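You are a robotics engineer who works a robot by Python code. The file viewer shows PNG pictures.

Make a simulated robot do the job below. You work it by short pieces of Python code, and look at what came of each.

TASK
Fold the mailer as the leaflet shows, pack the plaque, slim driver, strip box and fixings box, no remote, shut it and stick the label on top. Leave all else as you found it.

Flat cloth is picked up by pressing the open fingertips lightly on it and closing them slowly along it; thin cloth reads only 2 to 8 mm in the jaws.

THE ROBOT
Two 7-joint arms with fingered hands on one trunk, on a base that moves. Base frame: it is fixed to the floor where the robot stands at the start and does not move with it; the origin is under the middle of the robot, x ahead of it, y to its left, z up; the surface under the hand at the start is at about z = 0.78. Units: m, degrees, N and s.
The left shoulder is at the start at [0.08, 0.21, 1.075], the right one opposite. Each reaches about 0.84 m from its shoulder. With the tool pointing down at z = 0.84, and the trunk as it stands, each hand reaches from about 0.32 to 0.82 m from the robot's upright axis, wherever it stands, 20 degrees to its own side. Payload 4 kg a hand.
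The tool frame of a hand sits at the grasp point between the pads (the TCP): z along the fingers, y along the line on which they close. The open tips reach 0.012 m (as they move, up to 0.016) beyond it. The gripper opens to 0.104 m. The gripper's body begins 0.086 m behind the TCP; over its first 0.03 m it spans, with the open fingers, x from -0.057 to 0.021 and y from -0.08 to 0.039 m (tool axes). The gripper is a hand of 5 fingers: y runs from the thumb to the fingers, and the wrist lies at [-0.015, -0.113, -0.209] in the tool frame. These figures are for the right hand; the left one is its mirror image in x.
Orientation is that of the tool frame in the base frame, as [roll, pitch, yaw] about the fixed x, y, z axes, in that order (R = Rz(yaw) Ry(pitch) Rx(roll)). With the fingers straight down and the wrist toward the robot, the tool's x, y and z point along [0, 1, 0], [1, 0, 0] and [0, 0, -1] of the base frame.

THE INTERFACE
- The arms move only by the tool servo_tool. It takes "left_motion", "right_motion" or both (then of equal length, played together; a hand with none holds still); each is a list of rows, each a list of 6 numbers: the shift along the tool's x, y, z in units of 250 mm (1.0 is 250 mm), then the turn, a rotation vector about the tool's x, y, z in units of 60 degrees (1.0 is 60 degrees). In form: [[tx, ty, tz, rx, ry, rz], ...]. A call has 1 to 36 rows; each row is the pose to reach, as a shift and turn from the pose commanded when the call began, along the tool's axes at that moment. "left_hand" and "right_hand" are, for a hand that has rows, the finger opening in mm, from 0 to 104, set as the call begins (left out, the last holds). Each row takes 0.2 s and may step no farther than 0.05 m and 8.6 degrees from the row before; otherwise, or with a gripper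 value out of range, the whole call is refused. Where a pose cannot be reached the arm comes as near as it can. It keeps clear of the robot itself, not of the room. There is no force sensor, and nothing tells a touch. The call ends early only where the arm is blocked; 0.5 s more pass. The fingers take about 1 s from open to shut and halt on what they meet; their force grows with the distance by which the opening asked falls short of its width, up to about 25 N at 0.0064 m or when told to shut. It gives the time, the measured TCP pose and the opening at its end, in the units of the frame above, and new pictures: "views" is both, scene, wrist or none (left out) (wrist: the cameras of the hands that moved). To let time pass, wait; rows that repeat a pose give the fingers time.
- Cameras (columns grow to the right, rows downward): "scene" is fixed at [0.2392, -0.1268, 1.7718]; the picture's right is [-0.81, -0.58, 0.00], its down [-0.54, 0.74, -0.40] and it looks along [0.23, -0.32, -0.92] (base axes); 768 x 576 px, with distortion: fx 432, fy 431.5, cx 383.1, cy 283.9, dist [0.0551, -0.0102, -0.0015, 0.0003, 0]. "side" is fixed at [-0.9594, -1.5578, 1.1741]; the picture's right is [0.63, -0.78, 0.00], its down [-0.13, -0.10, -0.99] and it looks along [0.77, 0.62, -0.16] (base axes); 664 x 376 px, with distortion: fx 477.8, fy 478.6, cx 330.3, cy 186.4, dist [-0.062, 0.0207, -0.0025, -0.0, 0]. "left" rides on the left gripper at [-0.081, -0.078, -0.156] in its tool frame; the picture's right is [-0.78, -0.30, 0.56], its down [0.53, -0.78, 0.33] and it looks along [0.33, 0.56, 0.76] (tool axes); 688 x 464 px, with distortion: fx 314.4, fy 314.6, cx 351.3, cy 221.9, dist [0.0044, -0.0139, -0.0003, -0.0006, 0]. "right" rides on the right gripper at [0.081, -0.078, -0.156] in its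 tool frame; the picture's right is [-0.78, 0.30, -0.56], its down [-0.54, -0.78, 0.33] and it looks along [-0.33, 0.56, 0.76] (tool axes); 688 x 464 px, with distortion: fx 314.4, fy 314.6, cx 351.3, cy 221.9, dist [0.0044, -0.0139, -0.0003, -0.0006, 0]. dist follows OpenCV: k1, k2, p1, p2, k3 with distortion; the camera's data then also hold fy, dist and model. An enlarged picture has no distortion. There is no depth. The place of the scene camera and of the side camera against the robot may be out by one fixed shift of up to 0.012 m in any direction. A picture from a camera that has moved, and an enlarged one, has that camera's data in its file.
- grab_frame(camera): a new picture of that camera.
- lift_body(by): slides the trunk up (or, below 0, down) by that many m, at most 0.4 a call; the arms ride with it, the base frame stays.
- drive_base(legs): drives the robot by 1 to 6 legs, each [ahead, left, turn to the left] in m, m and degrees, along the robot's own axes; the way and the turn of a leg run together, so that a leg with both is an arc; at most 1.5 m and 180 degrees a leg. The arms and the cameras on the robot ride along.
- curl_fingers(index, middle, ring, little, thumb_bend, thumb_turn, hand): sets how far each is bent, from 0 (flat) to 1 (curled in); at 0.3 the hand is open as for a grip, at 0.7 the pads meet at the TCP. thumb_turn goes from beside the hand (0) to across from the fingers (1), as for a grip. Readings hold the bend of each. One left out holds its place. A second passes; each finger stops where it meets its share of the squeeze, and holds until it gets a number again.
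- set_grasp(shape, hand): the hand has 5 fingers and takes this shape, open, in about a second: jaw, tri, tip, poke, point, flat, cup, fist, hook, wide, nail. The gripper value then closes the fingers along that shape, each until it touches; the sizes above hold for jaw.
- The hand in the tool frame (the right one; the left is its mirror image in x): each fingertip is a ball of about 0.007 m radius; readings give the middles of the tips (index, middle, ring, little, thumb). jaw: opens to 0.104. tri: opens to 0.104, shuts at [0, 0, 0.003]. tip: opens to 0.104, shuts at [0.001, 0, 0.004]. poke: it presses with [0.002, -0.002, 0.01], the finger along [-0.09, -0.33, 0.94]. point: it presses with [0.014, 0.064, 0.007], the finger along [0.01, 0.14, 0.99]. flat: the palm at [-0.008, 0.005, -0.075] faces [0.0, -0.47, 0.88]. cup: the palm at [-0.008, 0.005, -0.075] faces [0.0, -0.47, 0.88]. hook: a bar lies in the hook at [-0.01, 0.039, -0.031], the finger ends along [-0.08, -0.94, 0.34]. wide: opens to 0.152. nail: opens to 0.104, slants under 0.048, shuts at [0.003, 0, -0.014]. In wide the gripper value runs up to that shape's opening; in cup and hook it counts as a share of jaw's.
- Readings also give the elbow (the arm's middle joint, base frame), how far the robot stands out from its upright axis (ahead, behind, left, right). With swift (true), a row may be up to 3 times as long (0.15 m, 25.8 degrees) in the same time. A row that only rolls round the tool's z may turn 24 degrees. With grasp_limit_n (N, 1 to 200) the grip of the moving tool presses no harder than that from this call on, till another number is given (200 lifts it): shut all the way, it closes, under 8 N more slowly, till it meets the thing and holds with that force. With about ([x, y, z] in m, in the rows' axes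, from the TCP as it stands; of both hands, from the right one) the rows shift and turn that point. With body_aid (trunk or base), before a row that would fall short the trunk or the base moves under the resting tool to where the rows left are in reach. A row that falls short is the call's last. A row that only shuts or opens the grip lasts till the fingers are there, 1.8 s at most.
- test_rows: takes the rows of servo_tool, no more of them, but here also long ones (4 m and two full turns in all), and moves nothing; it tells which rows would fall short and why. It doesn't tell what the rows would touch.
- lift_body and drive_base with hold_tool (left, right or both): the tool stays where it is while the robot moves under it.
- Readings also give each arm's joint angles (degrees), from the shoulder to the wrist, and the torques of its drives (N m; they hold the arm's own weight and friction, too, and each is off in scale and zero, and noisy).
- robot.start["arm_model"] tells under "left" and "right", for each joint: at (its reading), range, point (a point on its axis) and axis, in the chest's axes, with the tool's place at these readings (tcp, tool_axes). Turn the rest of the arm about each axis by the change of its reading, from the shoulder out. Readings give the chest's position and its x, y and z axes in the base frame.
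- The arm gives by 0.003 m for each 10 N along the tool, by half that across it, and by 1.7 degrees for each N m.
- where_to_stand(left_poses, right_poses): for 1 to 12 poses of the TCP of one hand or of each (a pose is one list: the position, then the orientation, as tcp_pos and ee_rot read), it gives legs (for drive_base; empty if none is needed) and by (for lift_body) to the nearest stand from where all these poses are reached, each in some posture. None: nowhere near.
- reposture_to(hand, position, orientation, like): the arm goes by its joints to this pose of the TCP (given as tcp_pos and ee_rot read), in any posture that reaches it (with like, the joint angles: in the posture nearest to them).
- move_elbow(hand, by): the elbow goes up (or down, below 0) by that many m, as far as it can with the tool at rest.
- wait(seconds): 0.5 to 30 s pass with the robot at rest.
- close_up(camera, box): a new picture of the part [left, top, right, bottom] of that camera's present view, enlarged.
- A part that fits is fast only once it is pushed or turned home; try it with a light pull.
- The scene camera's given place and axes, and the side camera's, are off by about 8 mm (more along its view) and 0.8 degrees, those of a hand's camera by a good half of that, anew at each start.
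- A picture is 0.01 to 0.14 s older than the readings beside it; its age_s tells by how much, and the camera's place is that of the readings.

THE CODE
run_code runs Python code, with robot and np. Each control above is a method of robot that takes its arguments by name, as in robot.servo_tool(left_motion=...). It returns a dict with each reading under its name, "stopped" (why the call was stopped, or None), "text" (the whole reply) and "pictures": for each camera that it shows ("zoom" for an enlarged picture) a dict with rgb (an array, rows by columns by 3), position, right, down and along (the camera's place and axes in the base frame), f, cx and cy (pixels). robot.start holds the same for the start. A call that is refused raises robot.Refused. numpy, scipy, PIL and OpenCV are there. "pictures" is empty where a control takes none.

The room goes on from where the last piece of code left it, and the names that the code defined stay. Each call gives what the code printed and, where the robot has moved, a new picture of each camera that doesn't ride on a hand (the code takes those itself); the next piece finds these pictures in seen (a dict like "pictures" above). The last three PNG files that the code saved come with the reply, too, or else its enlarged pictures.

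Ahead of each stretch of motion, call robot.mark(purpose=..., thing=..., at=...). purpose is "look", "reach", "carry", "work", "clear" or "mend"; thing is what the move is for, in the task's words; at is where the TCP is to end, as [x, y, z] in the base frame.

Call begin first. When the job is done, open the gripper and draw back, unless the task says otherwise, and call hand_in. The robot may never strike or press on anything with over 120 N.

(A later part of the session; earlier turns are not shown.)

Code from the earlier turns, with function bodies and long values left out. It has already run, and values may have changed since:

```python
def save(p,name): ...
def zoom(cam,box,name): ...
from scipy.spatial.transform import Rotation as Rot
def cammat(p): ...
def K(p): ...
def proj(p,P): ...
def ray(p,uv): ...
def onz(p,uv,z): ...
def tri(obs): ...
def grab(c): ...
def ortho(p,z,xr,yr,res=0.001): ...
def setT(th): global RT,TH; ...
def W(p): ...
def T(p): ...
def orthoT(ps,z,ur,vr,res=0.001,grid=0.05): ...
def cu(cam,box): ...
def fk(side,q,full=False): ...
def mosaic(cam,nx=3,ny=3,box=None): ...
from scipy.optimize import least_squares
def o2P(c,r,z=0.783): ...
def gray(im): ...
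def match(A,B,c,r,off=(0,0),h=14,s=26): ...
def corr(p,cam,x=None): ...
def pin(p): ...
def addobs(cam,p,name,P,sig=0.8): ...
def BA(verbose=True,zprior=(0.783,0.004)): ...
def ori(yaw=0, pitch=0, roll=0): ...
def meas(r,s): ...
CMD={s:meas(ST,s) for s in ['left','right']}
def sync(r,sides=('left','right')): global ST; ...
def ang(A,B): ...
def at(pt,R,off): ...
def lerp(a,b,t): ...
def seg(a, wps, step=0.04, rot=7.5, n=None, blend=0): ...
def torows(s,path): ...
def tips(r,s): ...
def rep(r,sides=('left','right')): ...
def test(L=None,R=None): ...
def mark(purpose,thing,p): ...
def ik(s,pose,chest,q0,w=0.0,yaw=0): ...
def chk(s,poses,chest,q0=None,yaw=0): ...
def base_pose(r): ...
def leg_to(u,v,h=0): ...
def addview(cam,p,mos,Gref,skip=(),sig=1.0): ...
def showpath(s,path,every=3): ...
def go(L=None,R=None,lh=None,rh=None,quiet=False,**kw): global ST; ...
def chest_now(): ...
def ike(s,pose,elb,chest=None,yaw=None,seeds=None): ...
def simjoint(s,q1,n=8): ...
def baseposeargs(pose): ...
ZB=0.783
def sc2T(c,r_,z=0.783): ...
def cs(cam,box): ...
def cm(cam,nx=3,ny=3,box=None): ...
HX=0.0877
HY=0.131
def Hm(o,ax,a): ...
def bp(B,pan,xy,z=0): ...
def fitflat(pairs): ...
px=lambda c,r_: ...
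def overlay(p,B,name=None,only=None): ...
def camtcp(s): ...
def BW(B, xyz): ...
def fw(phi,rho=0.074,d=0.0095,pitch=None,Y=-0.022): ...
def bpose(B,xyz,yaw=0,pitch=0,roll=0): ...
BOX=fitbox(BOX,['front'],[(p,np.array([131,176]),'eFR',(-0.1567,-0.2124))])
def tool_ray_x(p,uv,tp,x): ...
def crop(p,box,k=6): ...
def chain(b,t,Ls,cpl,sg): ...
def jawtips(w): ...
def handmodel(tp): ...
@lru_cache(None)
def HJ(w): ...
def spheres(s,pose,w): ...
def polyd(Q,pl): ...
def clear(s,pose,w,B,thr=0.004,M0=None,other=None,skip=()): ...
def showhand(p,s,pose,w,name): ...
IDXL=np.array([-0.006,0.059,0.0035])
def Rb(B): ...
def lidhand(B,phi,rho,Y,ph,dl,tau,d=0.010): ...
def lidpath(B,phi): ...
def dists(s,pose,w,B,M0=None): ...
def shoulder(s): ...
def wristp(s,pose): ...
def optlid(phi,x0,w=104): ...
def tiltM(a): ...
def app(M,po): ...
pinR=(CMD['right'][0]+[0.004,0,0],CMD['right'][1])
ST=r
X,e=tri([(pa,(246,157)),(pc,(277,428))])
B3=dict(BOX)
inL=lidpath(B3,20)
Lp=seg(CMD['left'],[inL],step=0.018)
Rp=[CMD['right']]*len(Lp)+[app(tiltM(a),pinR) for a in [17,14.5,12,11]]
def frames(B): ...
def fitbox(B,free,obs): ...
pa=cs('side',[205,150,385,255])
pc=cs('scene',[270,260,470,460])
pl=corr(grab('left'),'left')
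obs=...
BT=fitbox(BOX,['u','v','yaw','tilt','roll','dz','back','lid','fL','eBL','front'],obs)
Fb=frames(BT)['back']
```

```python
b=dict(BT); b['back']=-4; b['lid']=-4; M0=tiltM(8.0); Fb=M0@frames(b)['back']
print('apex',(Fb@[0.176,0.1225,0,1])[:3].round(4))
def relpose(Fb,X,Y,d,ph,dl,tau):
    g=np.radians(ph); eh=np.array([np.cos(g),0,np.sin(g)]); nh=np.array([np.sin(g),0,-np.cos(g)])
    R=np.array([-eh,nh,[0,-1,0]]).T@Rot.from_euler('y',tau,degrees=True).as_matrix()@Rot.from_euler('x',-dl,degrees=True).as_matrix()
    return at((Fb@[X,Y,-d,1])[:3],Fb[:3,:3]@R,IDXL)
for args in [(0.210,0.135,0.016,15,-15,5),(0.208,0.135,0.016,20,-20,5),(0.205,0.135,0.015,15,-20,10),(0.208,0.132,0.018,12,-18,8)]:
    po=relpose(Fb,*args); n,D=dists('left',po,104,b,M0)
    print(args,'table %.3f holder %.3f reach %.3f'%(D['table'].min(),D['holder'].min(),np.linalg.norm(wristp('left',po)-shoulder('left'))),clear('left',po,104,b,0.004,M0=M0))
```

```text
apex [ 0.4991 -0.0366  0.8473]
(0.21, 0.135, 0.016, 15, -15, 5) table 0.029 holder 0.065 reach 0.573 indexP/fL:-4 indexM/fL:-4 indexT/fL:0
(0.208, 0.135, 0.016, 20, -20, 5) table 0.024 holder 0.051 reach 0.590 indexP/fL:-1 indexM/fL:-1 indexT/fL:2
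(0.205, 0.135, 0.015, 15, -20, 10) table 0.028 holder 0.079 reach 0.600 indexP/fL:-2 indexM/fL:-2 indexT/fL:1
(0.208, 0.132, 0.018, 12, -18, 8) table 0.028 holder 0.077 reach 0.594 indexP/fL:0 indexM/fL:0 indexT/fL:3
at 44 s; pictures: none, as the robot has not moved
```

```python
M0=tiltM(6.0); Fb=M0@frames(b)['back']
in2=relpose(Fb,0.208,0.131,0.022,15,-17,4); n,D=dists('left',in2,104,b,M0); print(D['table'].min(),np.linalg.norm(wristp('left',in2)-shoulder('left')))
Lp=[CMD['left']]*2+seg(CMD['left'],[in2],n=5)
Rp=[app(tiltM(a),pinR) for a in [15,18.5]]
for l in Lp[2:]: print(clear('left',l,104,b,0.003,M0=M0))
in3=(in2[0]+[0,0,0.005],in2[1])
Rp=Rp+[Rp[-1]]*5+[app(tiltM(a),pinR) for a in [16,14]]; Lp+= [in3,in3]
test(L=Lp,R=Rp)
mark('mend','mailer back wall',in3[0])
r=go(L=Lp,R=Rp)
zoom('side',[205,150,385,255],'a.png'); save(grab('left'),'b.png'); zoom('scene',[270,260,470,460],'c.png')
```

```text
0.013560529748157697 0.5900751835605201





every row is in reach
left fingertips at the last pose, as now bent (base frame): [[0.437, -0.314, 0.829], [0.426, -0.304, 0.821], [0.418, -0.291, 0.813], [0.422, -0.268, 0.805], [0.418, -0.257, 0.93]]
right fingertips at the last pose, as now bent (base frame): [[0.088, -0.25, 0.83], [0.078, -0.263, 0.831], [0.067, -0.276, 0.832], [0.056, -0.287, 0.845], [0.075, -0.248, 0.825]]
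t 46.0 stopped None
left tcp [ 0.5093 -0.0086  0.8772] err mm [-3.2  1.  -0.4] deg 0.37 w 0.0972 elbow [0.286 0.091 1.071]
   q [15.4, 53.9, 78.3, 20.0, -8.4, -100.1, 25.0] tq [0.48, 13.2, -0.26, 1.74, 0.96, -0.9, -0.14]
right tcp [ 0.2032 -0.1705  0.8316] err mm [-0.9 -0.5  1. ] deg 0.22 w 0.0 elbow [-0.269 -0.212  1.076]
   q [12.8, -50.9, -31.7, 109.4, -95.4, -7.2, 72.4] tq [0.64, -3.43, -2.03, 5.19, 0.0, 0.69, -0.14]
at 47 s; pictures: scene, side, a.png, b.png, c.png
```

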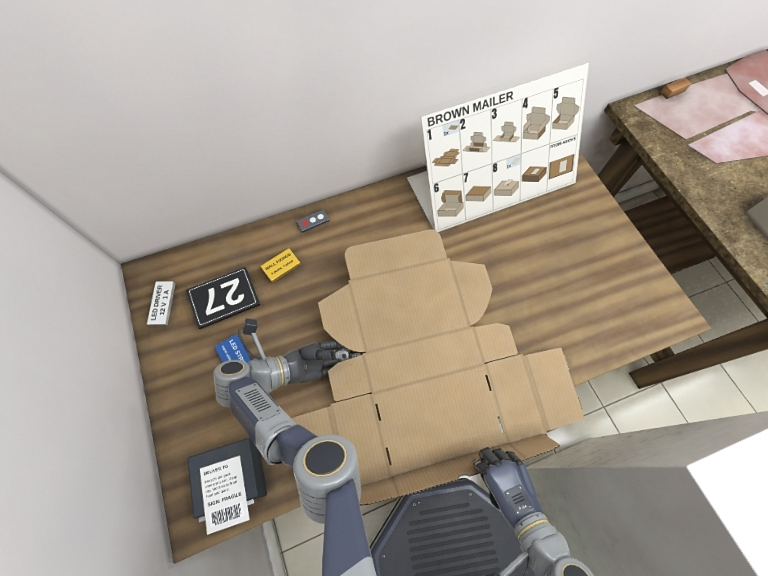

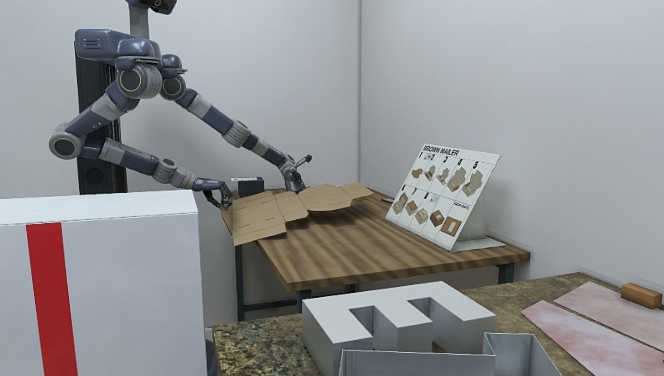

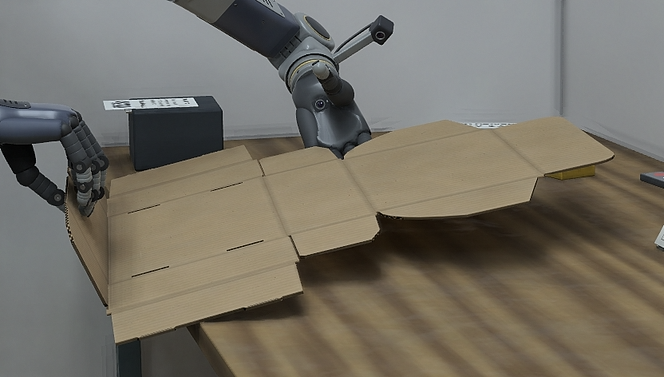

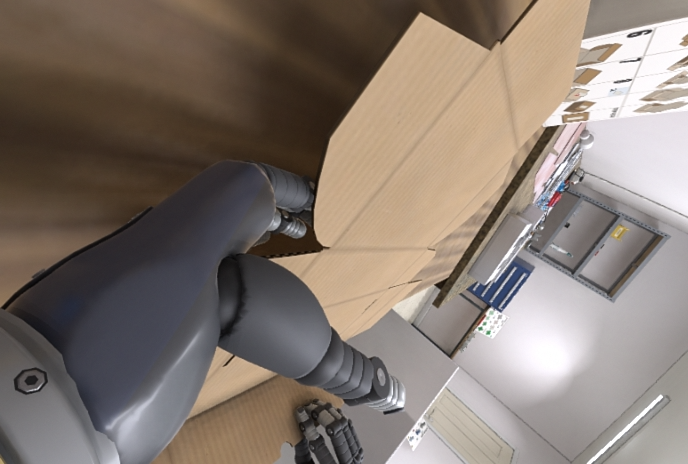

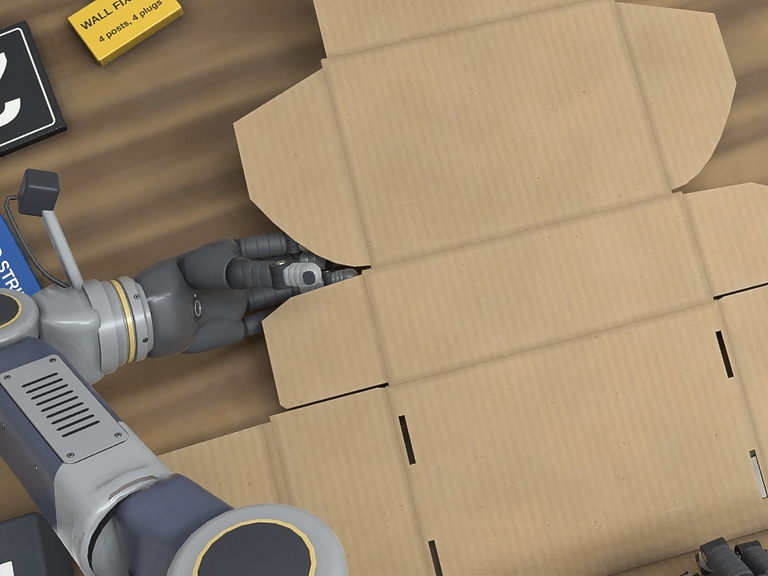

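```python
pa=cs('side',[205,150,385,255]); pc=cs('scene',[270,260,470,460]); pl=corr(grab('left'),'left')
obs=[(pc,(323,59),'lid',(0.3443,0.1225)),(pc,(371,267),'back',(0.176,0.1225)),(pc,(674,190),'back',(0.176,-0.1225)),(pc,(387,385),'base',(0.0885,0.131)),(pc,(714,298),'base',(0.0885,-0.131)),(pc,(234,124),'fL',(0.31,0.2012)),(pc,(284,408),'eBL',(0.0901,0.2089)),
(pa,(341,158),'back',(0.176,0.1225)),(pa,(379,215),'back',(0.176,-0.1225)),(pa,(264,176),'base',(0.0885,0.131)),(pa,(290,236),'base',(0.0885,-0.131)),(pa,(302,291),'iR',(0.081,-0.3146)),(pa,(115,341),'iR',(-0.081,-0.3146)),(pl,(420,12),'fL',(0.31,0.2012)),(pl,(329,248),'back',(0.176,0.1225)),(pa,(259,161),'eBL',(0.0901,0.2089)),(pa,(71,235),'eFR',(-0.1567,-0.2124))]
BT=fitbox(BT,['u','v','yaw','tilt','roll','dz','back','lid','fL','eBL','front'],obs)
Fb=frames(BT)['back']; print(((tips(ST,'left')-Fb[:3,3])@Fb[:3,:3]).round(3))
BOX.update(u=BT['u']+0.001,v=BT['v'],yaw=BT['yaw'],front=84)
holdR=bpose(BOX,[-0.010,0.0,0.0115-0.007],65,0)
for back in [25,90,100]:
    b=dict(BOX); b['back']=back; print(back,clear('right',holdR,90,b,0.012,other=('left',lidpath(BOX,back),104),skip=('base',)))
n,P,r_=spheres('right',holdR,90); print(holdR[0],(holdR[0]+np.array(jawtips(90))@holdR[1].T).round(3))
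up=(CMD['right'][0]+[0.02,0.005,0.055],ori(15,20))
ab=(holdR[0]+[-0.01,-0.01,0.10],ori(BOX['yaw']+50,4))
Rp=[CMD['right']]+seg(CMD['right'],[(CMD['right'][0]+[0.005,0,0.03],CMD['right'][1]),up,ab,(holdR[0]+[0,0,0.035],holdR[1])],blend=0.02,step=0.03,rot=8)+[(holdR[0]+[0,0,dz],holdR[1]) for dz in [0.022,0.01,0]]
for i,po in enumerate(Rp): print(i,po[0].round(3),clear('right',po,90,BT,0.008))
test(R=Rp)
```

```text
{'u': 0.3162, 'v': -0.1377, 'yaw': -7.394, 'tilt': 11.1226, 'roll': 1.884, 'dz': 0.0133, 'back': 0.3958, 'lid': -0.1516, 'fL': -4.1265, 'eBL': -0.4579, 'front': 78.0878} res mm [-1.  -0.   0.8  0.2 -1.6  1.9  1.3 -0.6 -0.   0.4 -0.2  0.1  2.   0.6
  1.1  1.  -1.9 -3.1 -0.5 -0.3 -0.6 -0.3  1.8  1.  -0.9 -2.1  0.7 -8.
  2.9 -0.6 -0.4  0.1  0.4  1.8]
[[ 0.205  0.135 -0.013]
 [ 0.189  0.134 -0.017]
 [ 0.172  0.14  -0.022]
 [ 0.16   0.158 -0.029]
 [ 0.174  0.169  0.096]]
25 indexT/table:-3 middleT/table:-3 ringT/table:0 thumbT/table:-3
90 indexT/table:-3 middleT/table:-3 ringT/table:0 thumbT/table:-3
100 indexT/table:-3 middleT/table:-3 ringT/table:0 thumbT/table:-3
[ 0.30725989 -0.13646216  0.7875    ] [[ 0.33  -0.089  0.784]
 [ 0.345 -0.098  0.784]
 [ 0.359 -0.106  0.787]
 [ 0.371 -0.116  0.804]
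 [ 0.279 -0.181  0.785]]
0 [ 0.204 -0.17   0.831] 
1 [ 0.21  -0.169  0.86 ] 
2 [ 0.218 -0.167  0.875] 
3 [ 0.229 -0.164  0.884] thumbT/front:2
4 [ 0.245 -0.16   0.886] thumbT/front:8
5 [ 0.264 -0.155  0.887] 
6 [ 0.282 -0.15   0.887] 
7 [ 0.297 -0.146  0.878] 
8 [ 0.303 -0.141  0.851] 
9 [ 0.307 -0.136  0.822] 
10 [ 0.307 -0.136  0.81 ] indexT/base:-1 middleT/base:-4 ringT/base:-3
11 [ 0.307 -0.136  0.798] indexM/base:4 indexT/base:-7 middleM/base:-1 middleT/base:-7 ringM/base:2 ringT/base:-7 littleT/base:-1 thumbT/base:-2 indexT/table:7 middleT/table:7 thumbT/table:7
12 [ 0.307 -0.136  0.788] indexM/base:-6 indexT/base:-7 middleM/base:-8 middleT/base:-8 ringM/base:-8 ringT/base:-8 littleM/base:5 littleT/base:-6 thumbT/base:-8 indexT/table:-3 middleT/table:-3 ringT/table:0 thumbT/table:-3
every row is in reach
right fingertips at the last pose, as now bent (base frame): [[0.187, -0.272, 0.784], [0.193, -0.287, 0.787], [0.198, -0.304, 0.789], [0.207, -0.316, 0.802], [0.177, -0.283, 0.786]]
at 47 s; pictures: scene, side, 239_zoom.png, 240_zoom.png
```

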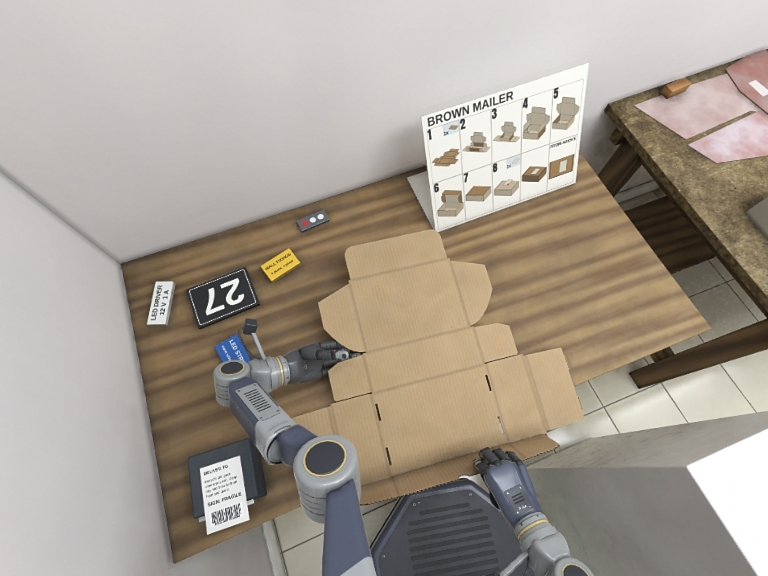

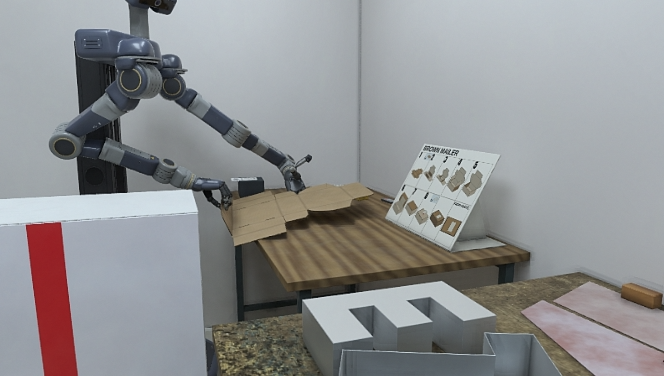

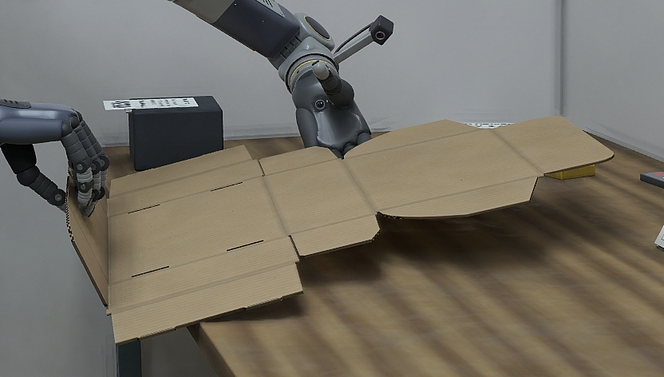

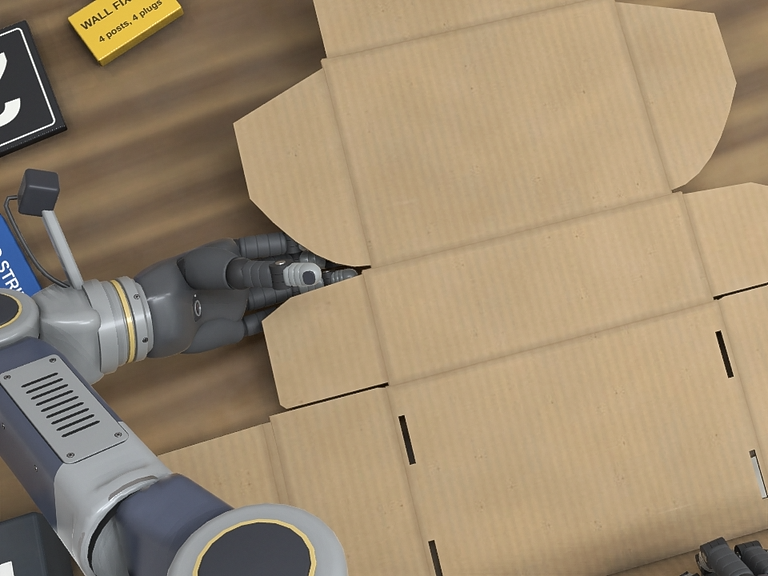

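```python
holdR=bpose(BOX,[-0.003,0.0,0.0115-0.007],65,0)
up=(CMD['right'][0]+[0.015,0.005,0.066],ori(15,20))
ab=(holdR[0]+[-0.015,-0.01,0.105],ori(BOX['yaw']+50,4))
Rp=[CMD['right']]+seg(CMD['right'],[(CMD['right'][0]+[0.003,0,0.035],CMD['right'][1]),up,ab,(holdR[0]+[0,0,0.035],holdR[1])],blend=0.02,step=0.03,rot=8)+[(holdR[0]+[0,0,dz],holdR[1]) for dz in [0.022,0.01,0]]
mark('reach','mailer floor, to hold it',holdR[0])
r=go(R=Rp,rh=90,grasp_limit_n=200); print(tips(r,'right').round(4))
zoom('side',[205,150,385,255],'a.png'); save(grab('left'),'b.png'); zoom('scene',[270,260,470,460],'c.png')
```

```text
t 51.3 stopped None
right tcp [ 0.3151 -0.1382  0.7938] err mm [ 0.9 -0.8  6.3] deg 1.39 w 0.0927 elbow [-0.031 -0.3    0.954]
   q [-28.2, 7.3, 4.2, 88.2, 27.8, -69.0, -50.2] tq [0.35, 2.01, -0.6, 1.25, -0.52, -0.62, -0.15]
[[ 0.3381 -0.0897  0.7917]
 [ 0.353  -0.0999  0.7925]
 [ 0.3673 -0.1098  0.7947]
 [ 0.3786 -0.1175  0.8119]
 [ 0.2859 -0.1833  0.7896]]
at 52 s; pictures: scene, side, a.png, b.png, c.png
```

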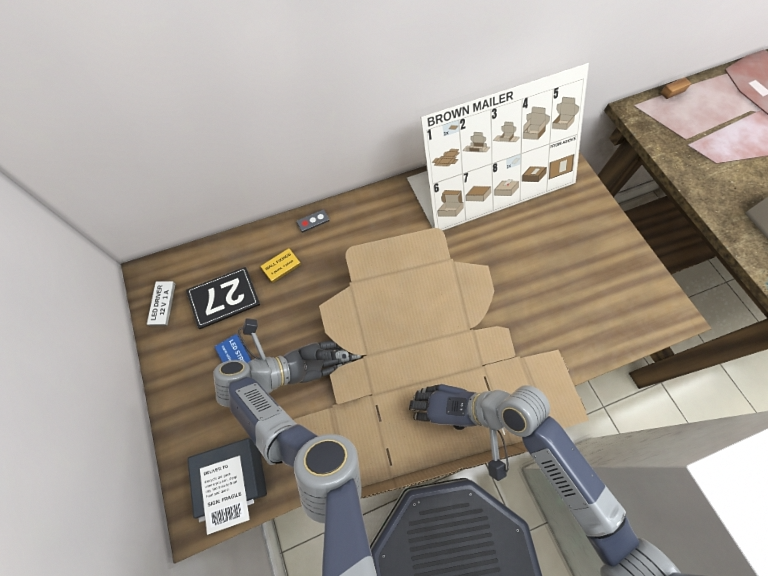

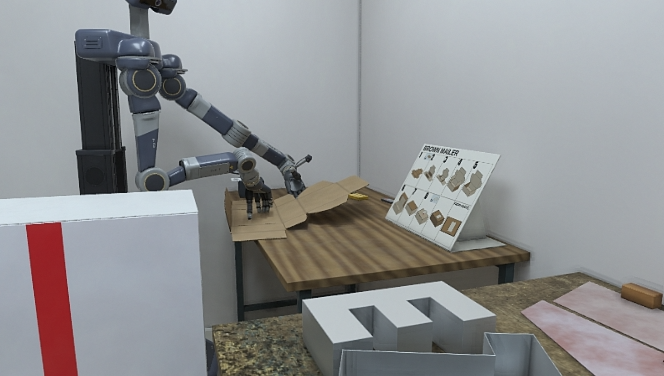

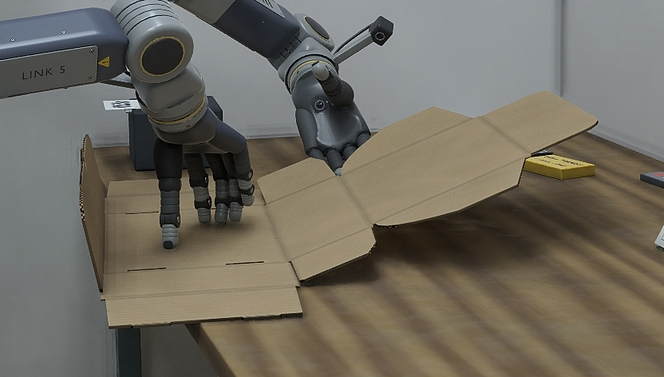

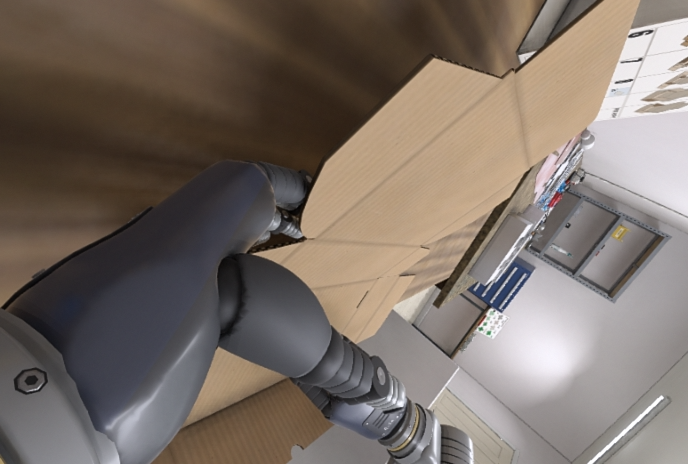

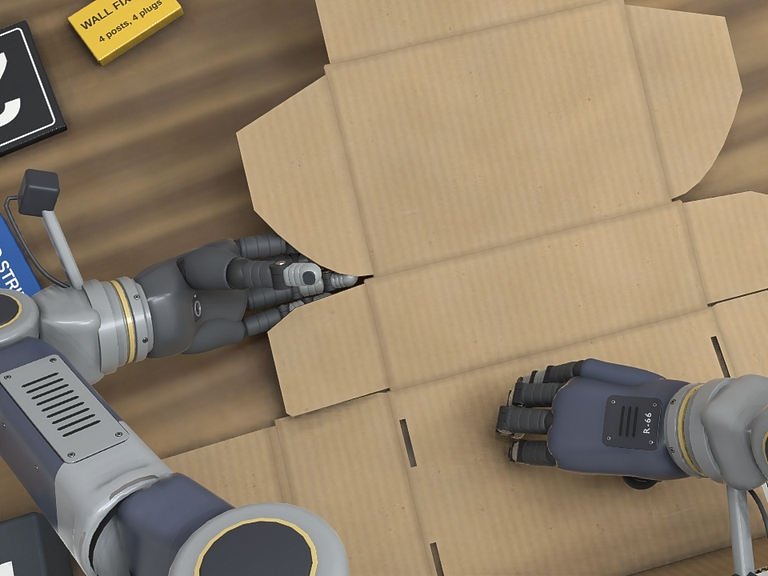

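```python
pa=cs('side',[205,150,385,255]); pc=cs('scene',[270,260,470,460]); pl=corr(grab('left'),'left')
obs=[(pc,(325,65),'lid',(0.3443,0.1225)),(pc,(373,276),'back',(0.176,0.1225)),(pc,(672,201),'back',(0.176,-0.1225)),(pc,(389,390),'base',(0.0885,0.131)),(pc,(708,305),'base',(0.0885,-0.131)),(pc,(237,133),'fL',(0.31,0.2012)),(pc,(289,416),'eBL',(0.0901,0.2089)),
(pa,(339,176),'back',(0.176,0.1225)),(pa,(374,226),'back',(0.176,-0.1225)),(pa,(289,261),'base',(0.0885,-0.131)),(pa,(302,313),'iR',(0.081,-0.3146)),(pa,(109,326),'iR',(-0.081,-0.3146)),(pl,(433,57),'fL',(0.31,0.2012)),(pa,(256,179),'eBL',(0.0901,0.2089)),(pa,(85,214),'eFR',(-0.1567,-0.2124)),(pa,(434,107),'fL',(0.31,0.2012)),(pa,(548,91),'tuck',(0.42,0.108))]
BOX=fitbox(BOX,['u','v','yaw','back','lid','fL','eBL','front'],obs)
Fb=frames(BOX)['back']; print(((tips(ST,'left')-Fb[:3,3])@Fb[:3,:3]).round(3))
overlay(pa,BOX,'a.png')
Lp=seg(CMD['left'],[lidpath(BOX,a) for a in [36,45,55,65,75,85,92]],step=0.012,rot=6)
print(len(Lp))
for a in [36,45,55,65,75,85,92]:
    b=dict(BOX); b.update(back=a,lid=0,fL=0); po=lidpath(BOX,a); print(a,round(np.linalg.norm(wristp('left',po)-shoulder('left')),3),clear('left',po,100,b,-0.001,other=('right',CMD['right'],90)))
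test(L=Lp)
```

```text
{'u': 0.3155, 'v': -0.138, 'yaw': -7.4655, 'back': 20.7034, 'lid': 1.3028, 'fL': 10.3532, 'eBL': 12.183, 'front': 81.0251} res mm [-0.2  1.1  0.8  0.2 -0.6  0.5  0.2 -0.8 -0.6  0.7 -0.4 -0.5  3.   0.6
  1.6  1.5 -0.7 -1.   0.8  1.5  0.7  0.9 -1.  -1.3  5.  -3.6  0.1  0.3
  0.2  4.6 -0.5  0.  -5.   0.3]
[[ 0.212  0.136 -0.002]
 [ 0.194  0.133 -0.002]
 [ 0.177  0.14  -0.003]
 [ 0.165  0.159 -0.008]
 [ 0.2    0.166  0.114]]
13
36 0.557 indexP/fL:-4 indexM/fL:-2 indexT/fL:-2
45 0.555 indexP/fL:-1 indexT/fL:-2
55 0.548 indexT/lid:-2 indexT/fL:-2
65 0.537 indexT/lid:-2
75 0.521 indexT/lid:-2 middleT/lid:-1 middleT/fL:-1
85 0.503 middleT/back:-1 indexT/lid:-2
92 0.486 middleT/back:-1 indexT/lid:-2
every row is in reach
left fingertips at the last pose, as now bent (base frame): [[0.341, -0.26, 0.883], [0.345, -0.254, 0.865], [0.352, -0.247, 0.852], [0.373, -0.236, 0.846], [0.303, -0.147, 0.899]]
at 52 s; pictures: scene, side, a.png
```

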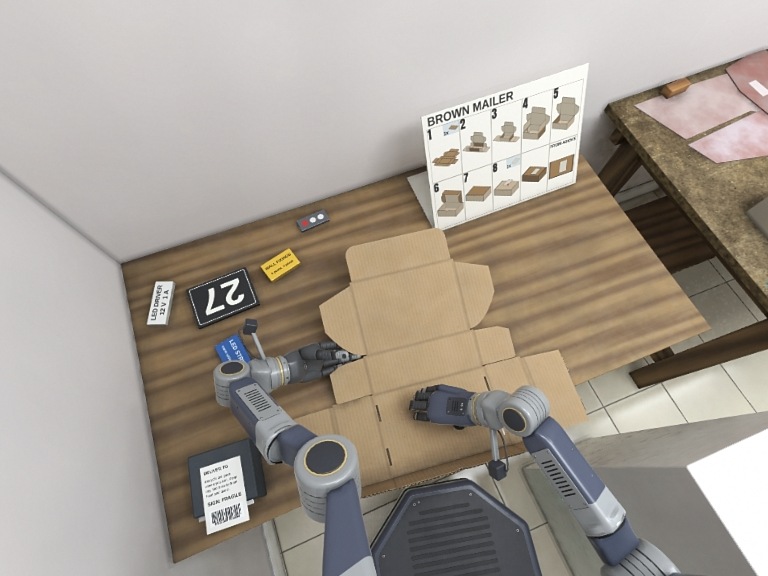

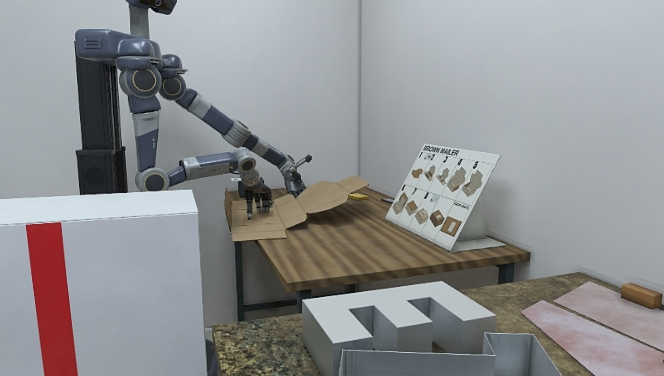

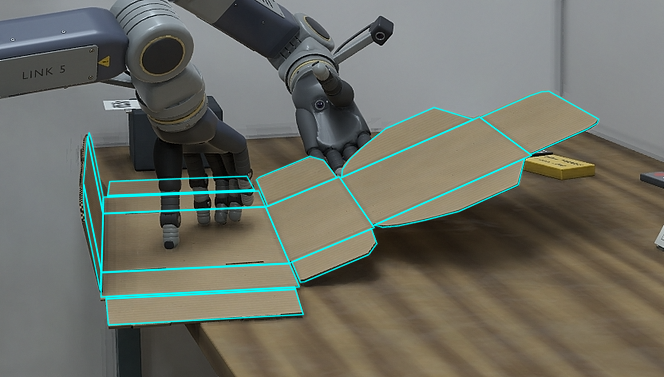

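```python
mark('work','mailer back wall',Lp[-1][0])
r=go(L=Lp)
b=dict(BOX); b.update(back=92,lid=0,fL=0,eBL=0)
pa=cs('side',[195,105,405,255]); overlay(pa,b,'a.png'); pl=corr(grab('left'),'left'); overlay(pl,b,'b.png'); pc=cs('scene',[280,300,560,510]); overlay(pc,b,'c.png')
```

```text
t 54.9 stopped None
left tcp [0.3824 0.0013 0.8905] err mm [ 1.2 -2.5  0.8] deg 1.03 w 0.1029 elbow [0.158 0.076 0.979]
   q [6.9, 25.7, 36.6, 65.3, 46.0, -114.5, -21.7] tq [0.23, 8.45, -1.33, 4.35, 0.5, -0.88, -0.13]
at 55 s; pictures: scene, side, a.png, b.png, c.png
```

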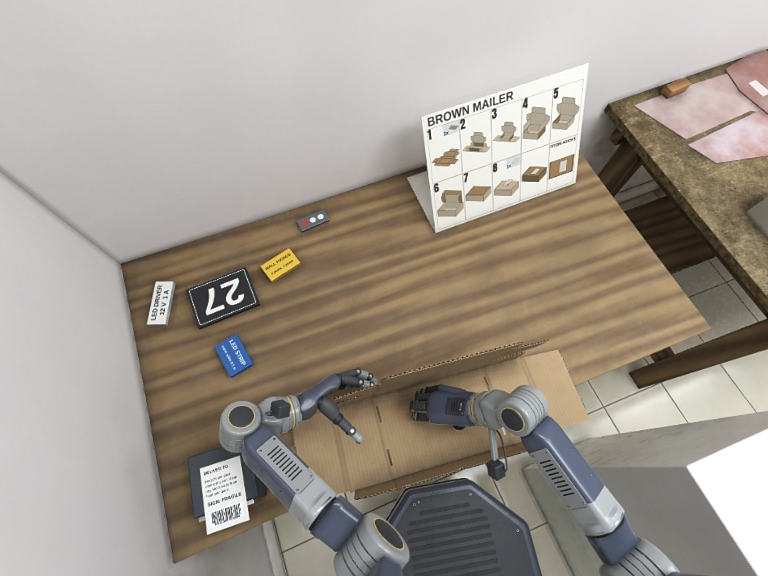

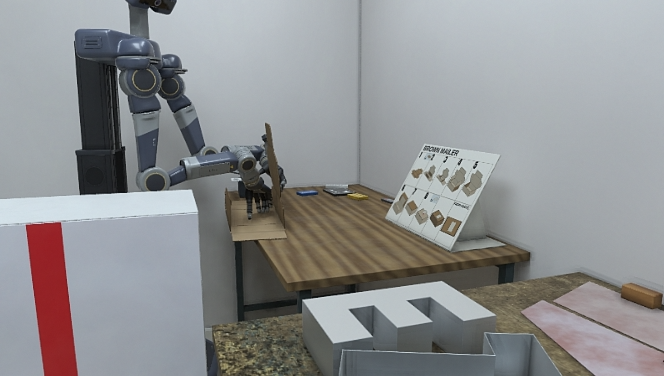

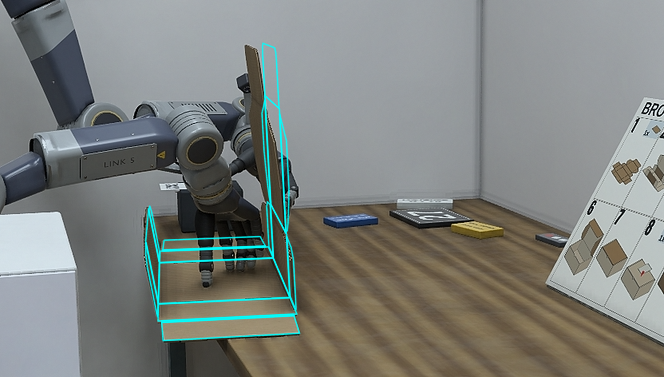

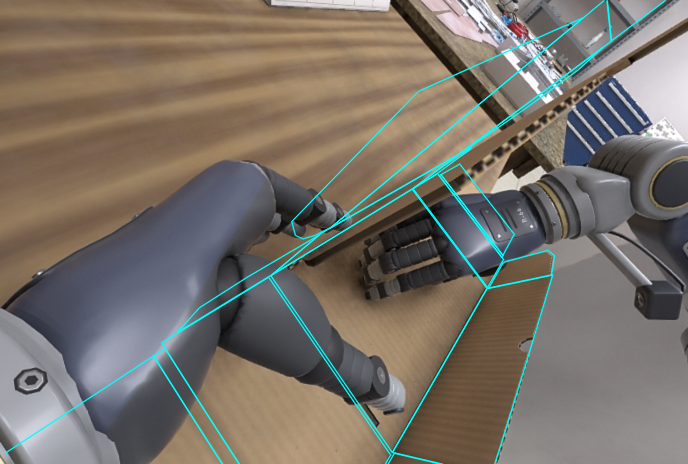

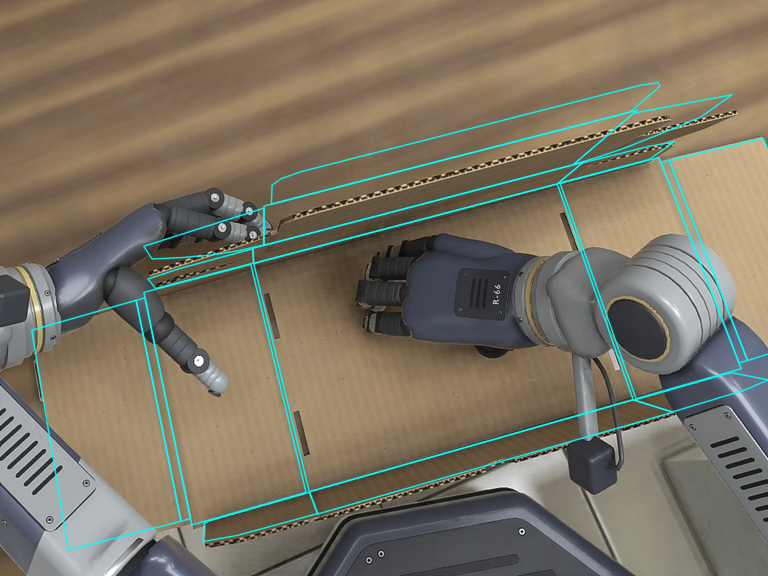

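```python
BOX.update(front=80.5,lid=0,fL=0,eBL=0,back=57)
def touchX(s,B,Y,h,R,w,pan='front',back=-0.13):
    # slide along box X until the hand just touches the panel
    lo=back
    while lo<0:
        po=(BW(B,[lo,Y,h]),R); n,D=dists(s,po,w,B)
        if D[pan].min()<0.0005: break
        lo+=0.0005
    i=D[pan].argmin(); _,P,_=spheres(s,po,w); return po,n[i],P[i]
for pitch in [55,62,70]:
    po,nm,P=touchX('right',BOX,0.118,0.012,ori(BOX['yaw']+12,pitch),10); n,D=dists('right',po,10,BOX)
    print(pitch,po[0].round(3),nm,P.round(3),'table',D['table'].min().round(3),'wrist',wristp('right',po).round(3),np.linalg.norm(wristp('right',po)-shoulder('right')).round(3),clear('right',po,10,BOX,0.006))
```

```text
55 [ 0.215 -0.006  0.795] middleM [ 0.225 -0.016  0.822] table 0.043 wrist [-0.019 -0.039  0.822] 0.509 middleM/front:0 middleT/front:0 ringM/front:2 ringT/front:2
62 [ 0.218 -0.006  0.795] ringT [ 0.227 -0.033  0.806] table 0.042 wrist [-0.018 -0.04   0.793] 0.533 indexT/front:5 middleM/front:0 middleT/front:0 ringM/front:2 ringT/front:0 littleT/front:6
70 [ 0.219 -0.006  0.795] ringT [ 0.226 -0.033  0.807] table 0.042 wrist [-0.014 -0.04   0.76 ] 0.562 indexT/front:5 middleM/front:3 middleT/front:1 ringM/front:5 ringT/front:0
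at 55 s; pictures: none, as the robot has not moved
```

```python
Rs=ori(BOX['yaw']+86,0,-64)
stopR,nm,P=touchX('right',BOX,0.062,0.007,Rs,104); print(stopR[0].round(3),nm,P.round(3),clear('right',stopR,104,BOX,0.012),wristp('right',stopR).round(3))
h0=CMD['right']
w1=(h0[0]+[-0.005,0,0.075],ori(BOX['yaw']+68,0,-5)); w2=(np.array([0.27,-0.11,0.905]),ori(BOX['yaw']+75,0,-25)); w3=(np.array([0.185,-0.075,0.89]),ori(BOX['yaw']+82,0,-50)); w4=(stopR[0]+[-0.025,0,0.005],Rs)
Rp=seg(h0,[w1,w2,w3,w4],blend=0.03,step=0.035,rot=8)+[(stopR[0]+[-0.01,0,0],Rs),stopR]
backL=seg(CMD['left'],[lidpath(BOX,a) for a in [85,75,65,55,50]],step=0.02,rot=8)
print(len(backL),len(Rp))
for i,po in enumerate(Rp): print(i,po[0].round(3),clear('right',po,104,BOX,0.01,other=('left',backL[-1],104)))
Lo=seg(backL[-1],[lidpath(BOX,a) for a in [60,75,85,95,105,115,125,135,143]],step=0.015,rot=7)
for a in [105,125,143]:
    b=dict(BOX); b['back']=a; b['lid']=8; print(a,clear('right',stopR,104,b,0.02),'|',clear('left',lidpath(BOX,a),104,b,0.0,other=('right',stopR,104)))
test(L=backL+[backL[-1]]*len(Rp)+Lo,R=[h0]*len(backL)+Rp)
```

```text
[ 0.205 -0.061  0.79 ] ringT [ 0.229 -0.004  0.814] middleT/front:7 ringT/front:0 littleT/front:8 middleT/eFL:11 ringT/eFL:5 [ 0.004 -0.136  0.895]
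5 13
0 [ 0.312 -0.137  0.82 ] 
1 [ 0.308 -0.136  0.852] 
2 [ 0.295 -0.128  0.877] 
3 [ 0.281 -0.118  0.892] 
4 [ 0.263 -0.108  0.9  ] 
5 [ 0.241 -0.098  0.9  ] 
6 [ 0.217 -0.088  0.896] 
7 [ 0.194 -0.078  0.886] 
8 [ 0.183 -0.071  0.86 ] 
9 [ 0.181 -0.066  0.827] 
10 [ 0.18  -0.061  0.795] 
11 [ 0.195 -0.061  0.79 ] ringT/front:10
12 [ 0.205 -0.061  0.79 ] middleT/front:7 ringT/front:0 littleT/front:8 ringT/eFL:5
105 middleT/base:18 indexT/front:17 middleT/front:7 ringM/front:14 ringT/front:0 littleM/front:19 littleT/front:8 indexT/eFL:19 middleT/eFL:11 ringM/eFL:16 ringT/eFL:5 littleT/eFL:12 | 
125 middleT/base:18 indexT/front:17 middleT/front:7 ringM/front:14 ringT/front:0 littleM/front:19 littleT/front:8 indexT/eFL:19 middleT/eFL:11 ringM/eFL:16 ringT/eFL:5 littleT/eFL:12 | 
143 middleT/base:18 indexT/front:17 middleT/front:7 ringM/front:14 ringT/front:0 littleM/front:19 littleT/front:8 indexT/eFL:19 middleT/eFL:11 ringM/eFL:16 ringT/eFL:5 littleT/eFL:12 | middleT/back:-1
every row is in reach
left fingertips at the last pose, as now bent (base frame): [[0.274, -0.199, 0.841], [0.291, -0.21, 0.839], [0.308, -0.208, 0.833], [0.33, -0.199, 0.839], [0.256, -0.102, 0.802]]
right fingertips at the last pose, as now bent (base frame): [[0.176, -0.125, 0.784], [0.18, -0.13, 0.8], [0.184, -0.132, 0.817], [0.178, -0.126, 0.836], [0.107, -0.199, 0.789]]
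at 55 s; pictures: scene, side
```

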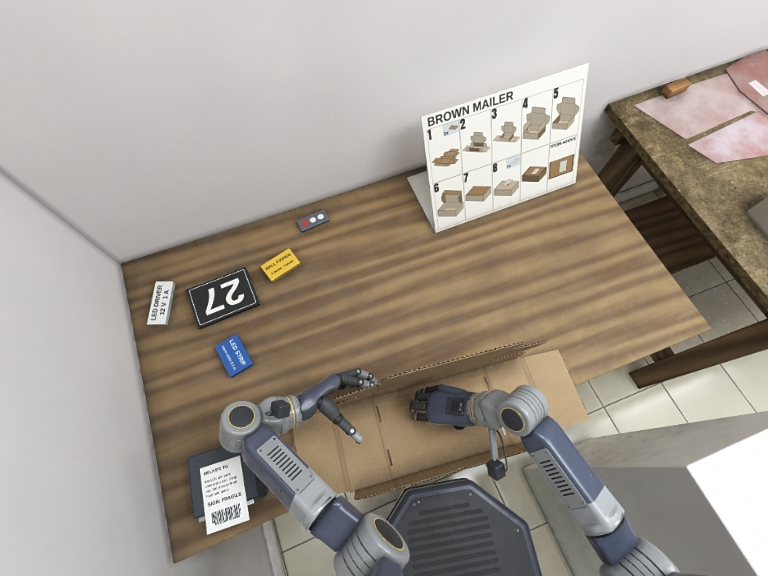

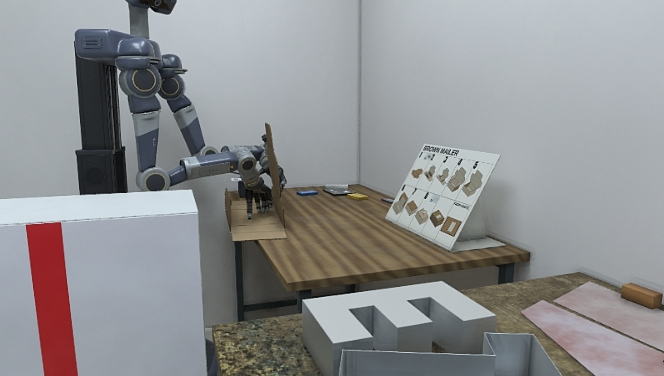

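```python
Rs=ori(BOX['yaw']+94,0,-68)
stopR,nm,P=touchX('right',BOX,0.060,0.005,Rs,104); print(stopR[0].round(3),nm,P.round(3),clear('right',stopR,104,BOX,0.014))
w3=(np.array([0.185,-0.075,0.89]),ori(BOX['yaw']+86,0,-52)); w4=(stopR[0]+[-0.025,0,0.005],Rs)
Rp=seg(h0,[w1,w2,w3,w4],blend=0.03,step=0.035,rot=8)+[(stopR[0]+[-0.01,0,0],Rs),stopR]
print([clear('right',po,104,BOX,0.008) for po in Rp])
mark('reach','mailer front wall, as a stop',stopR[0])
r=go(L=backL,R=[h0]*len(backL)+Rp,rh=None)
b=dict(BOX); b.update(back=57)
pa=cs('side',[195,105,405,255]); overlay(pa,b,'a.png'); save(grab('right'),'b.png'); pc=cs('scene',[280,300,560,510]); overlay(pc,b,'c.png')
```

```text
[ 0.215 -0.064  0.788] ringT [ 0.229 -0.005  0.813] thumbT/base:8 middleT/front:6 ringT/front:0 littleT/front:9 thumbT/front:3 middleT/eFL:10 ringT/eFL:5
['', '', '', '', '', '', '', '', '', '', '', '', 'thumbT/base:8 middleT/front:6 ringT/front:0 thumbT/front:3 ringT/eFL:5']
t 59.1 stopped None
left tcp [ 0.4599 -0.0079  0.8944] err mm [ 0.5 -1.4 -1.6] deg 0.15 w 0.1012 elbow [0.224 0.091 1.012]
   q [13.5, 39.6, 38.9, 39.4, 37.9, -108.1, 6.4] tq [0.43, 12.12, -0.3, 4.2, 1.03, -0.56, -0.17]
right tcp [ 0.2126 -0.0641  0.7899] err mm [-2.   0.2  1.9] deg 0.22 w 0.088 elbow [-0.145 -0.399  0.982]
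   q [-54.3, -22.5, -13.4, 88.3, -110.0, -20.4, 35.3] tq [1.46, 0.84, -0.22, 6.31, -0.24, -0.33, -0.1]
at 59 s; pictures: scene, side, a.png, b.png, c.png
```

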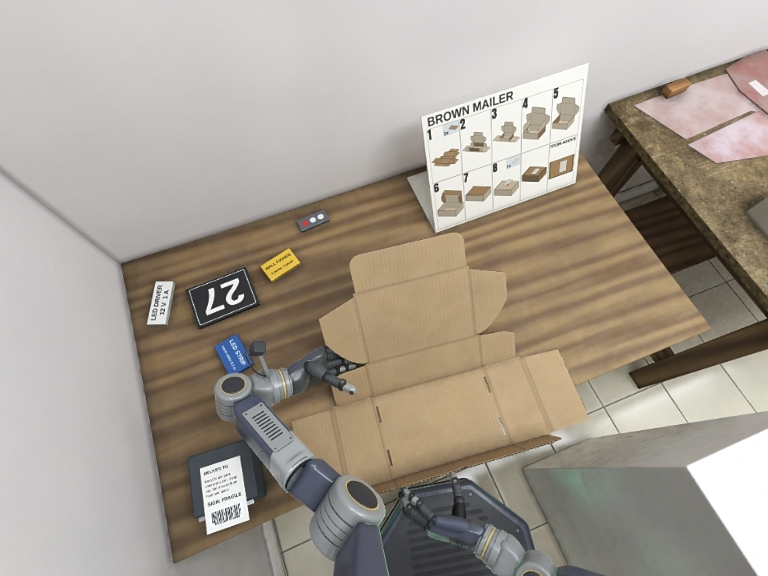

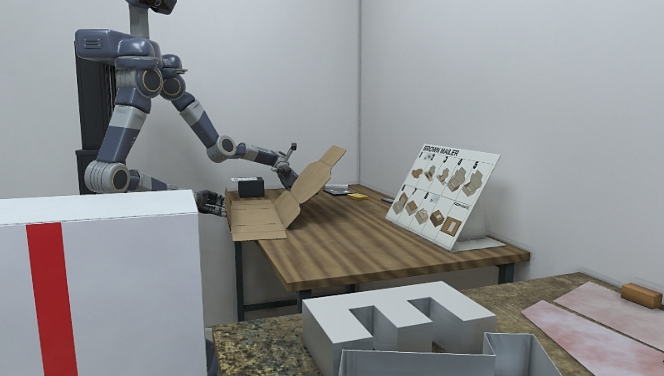

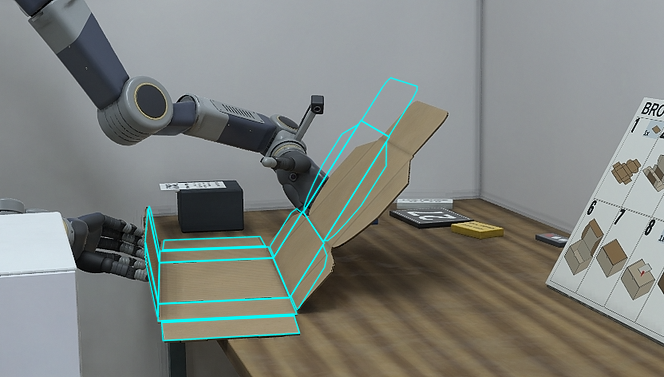

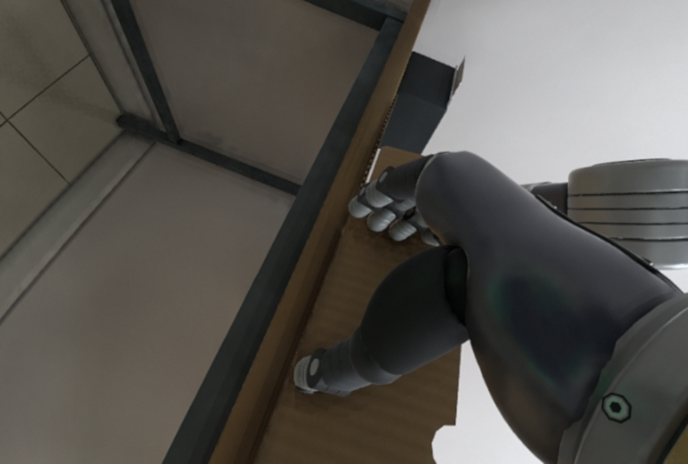

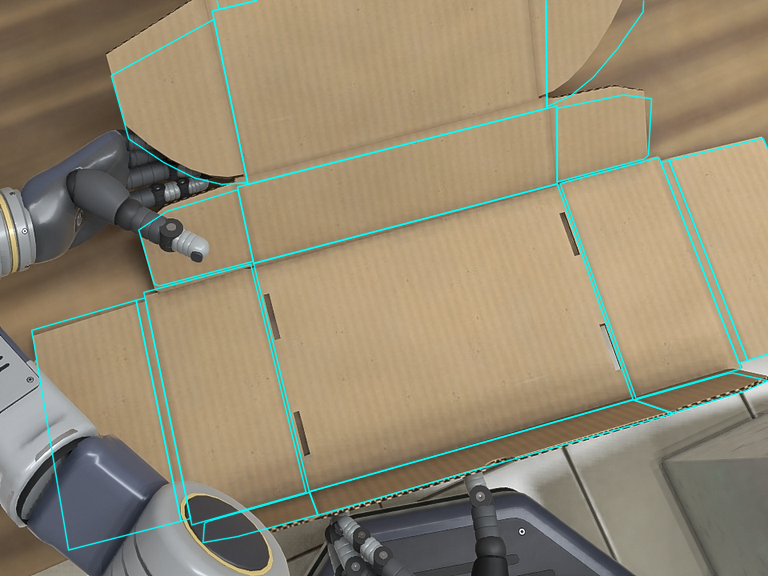

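```python
B4=dict(BOX); B4['u']-=0.004
Lo=seg(CMD['left'],[lidpath(BOX,60),lidpath(BOX,75)]+[lidpath(B4,a) for a in [85,95,105,112]],step=0.016,rot=7)
mark('work','mailer back wall',lidpath(B4,143)[0])
r=go(L=Lo)
b=dict(BOX); b.update(back=112)
pa=cs('side',[195,105,405,255]); overlay(pa,b,'a.png'); save(grab('right'),'b.png'); pc=cs('scene',[280,340,600,576]); overlay(pc,b,'c.png')
```

```text
t 61.4 stopped None
left tcp [0.3445 0.0082 0.8721] err mm [0.3 0.5 1.3] deg 0.59 w 0.1009 elbow [0.097 0.084 0.96 ]
   q [6.7, 13.1, 33.9, 78.3, 56.0, -109.1, -35.5] tq [0.57, 6.26, -0.62, 4.48, 0.58, -0.61, -0.19]
at 61 s; pictures: scene, side, a.png, b.png, c.png
```

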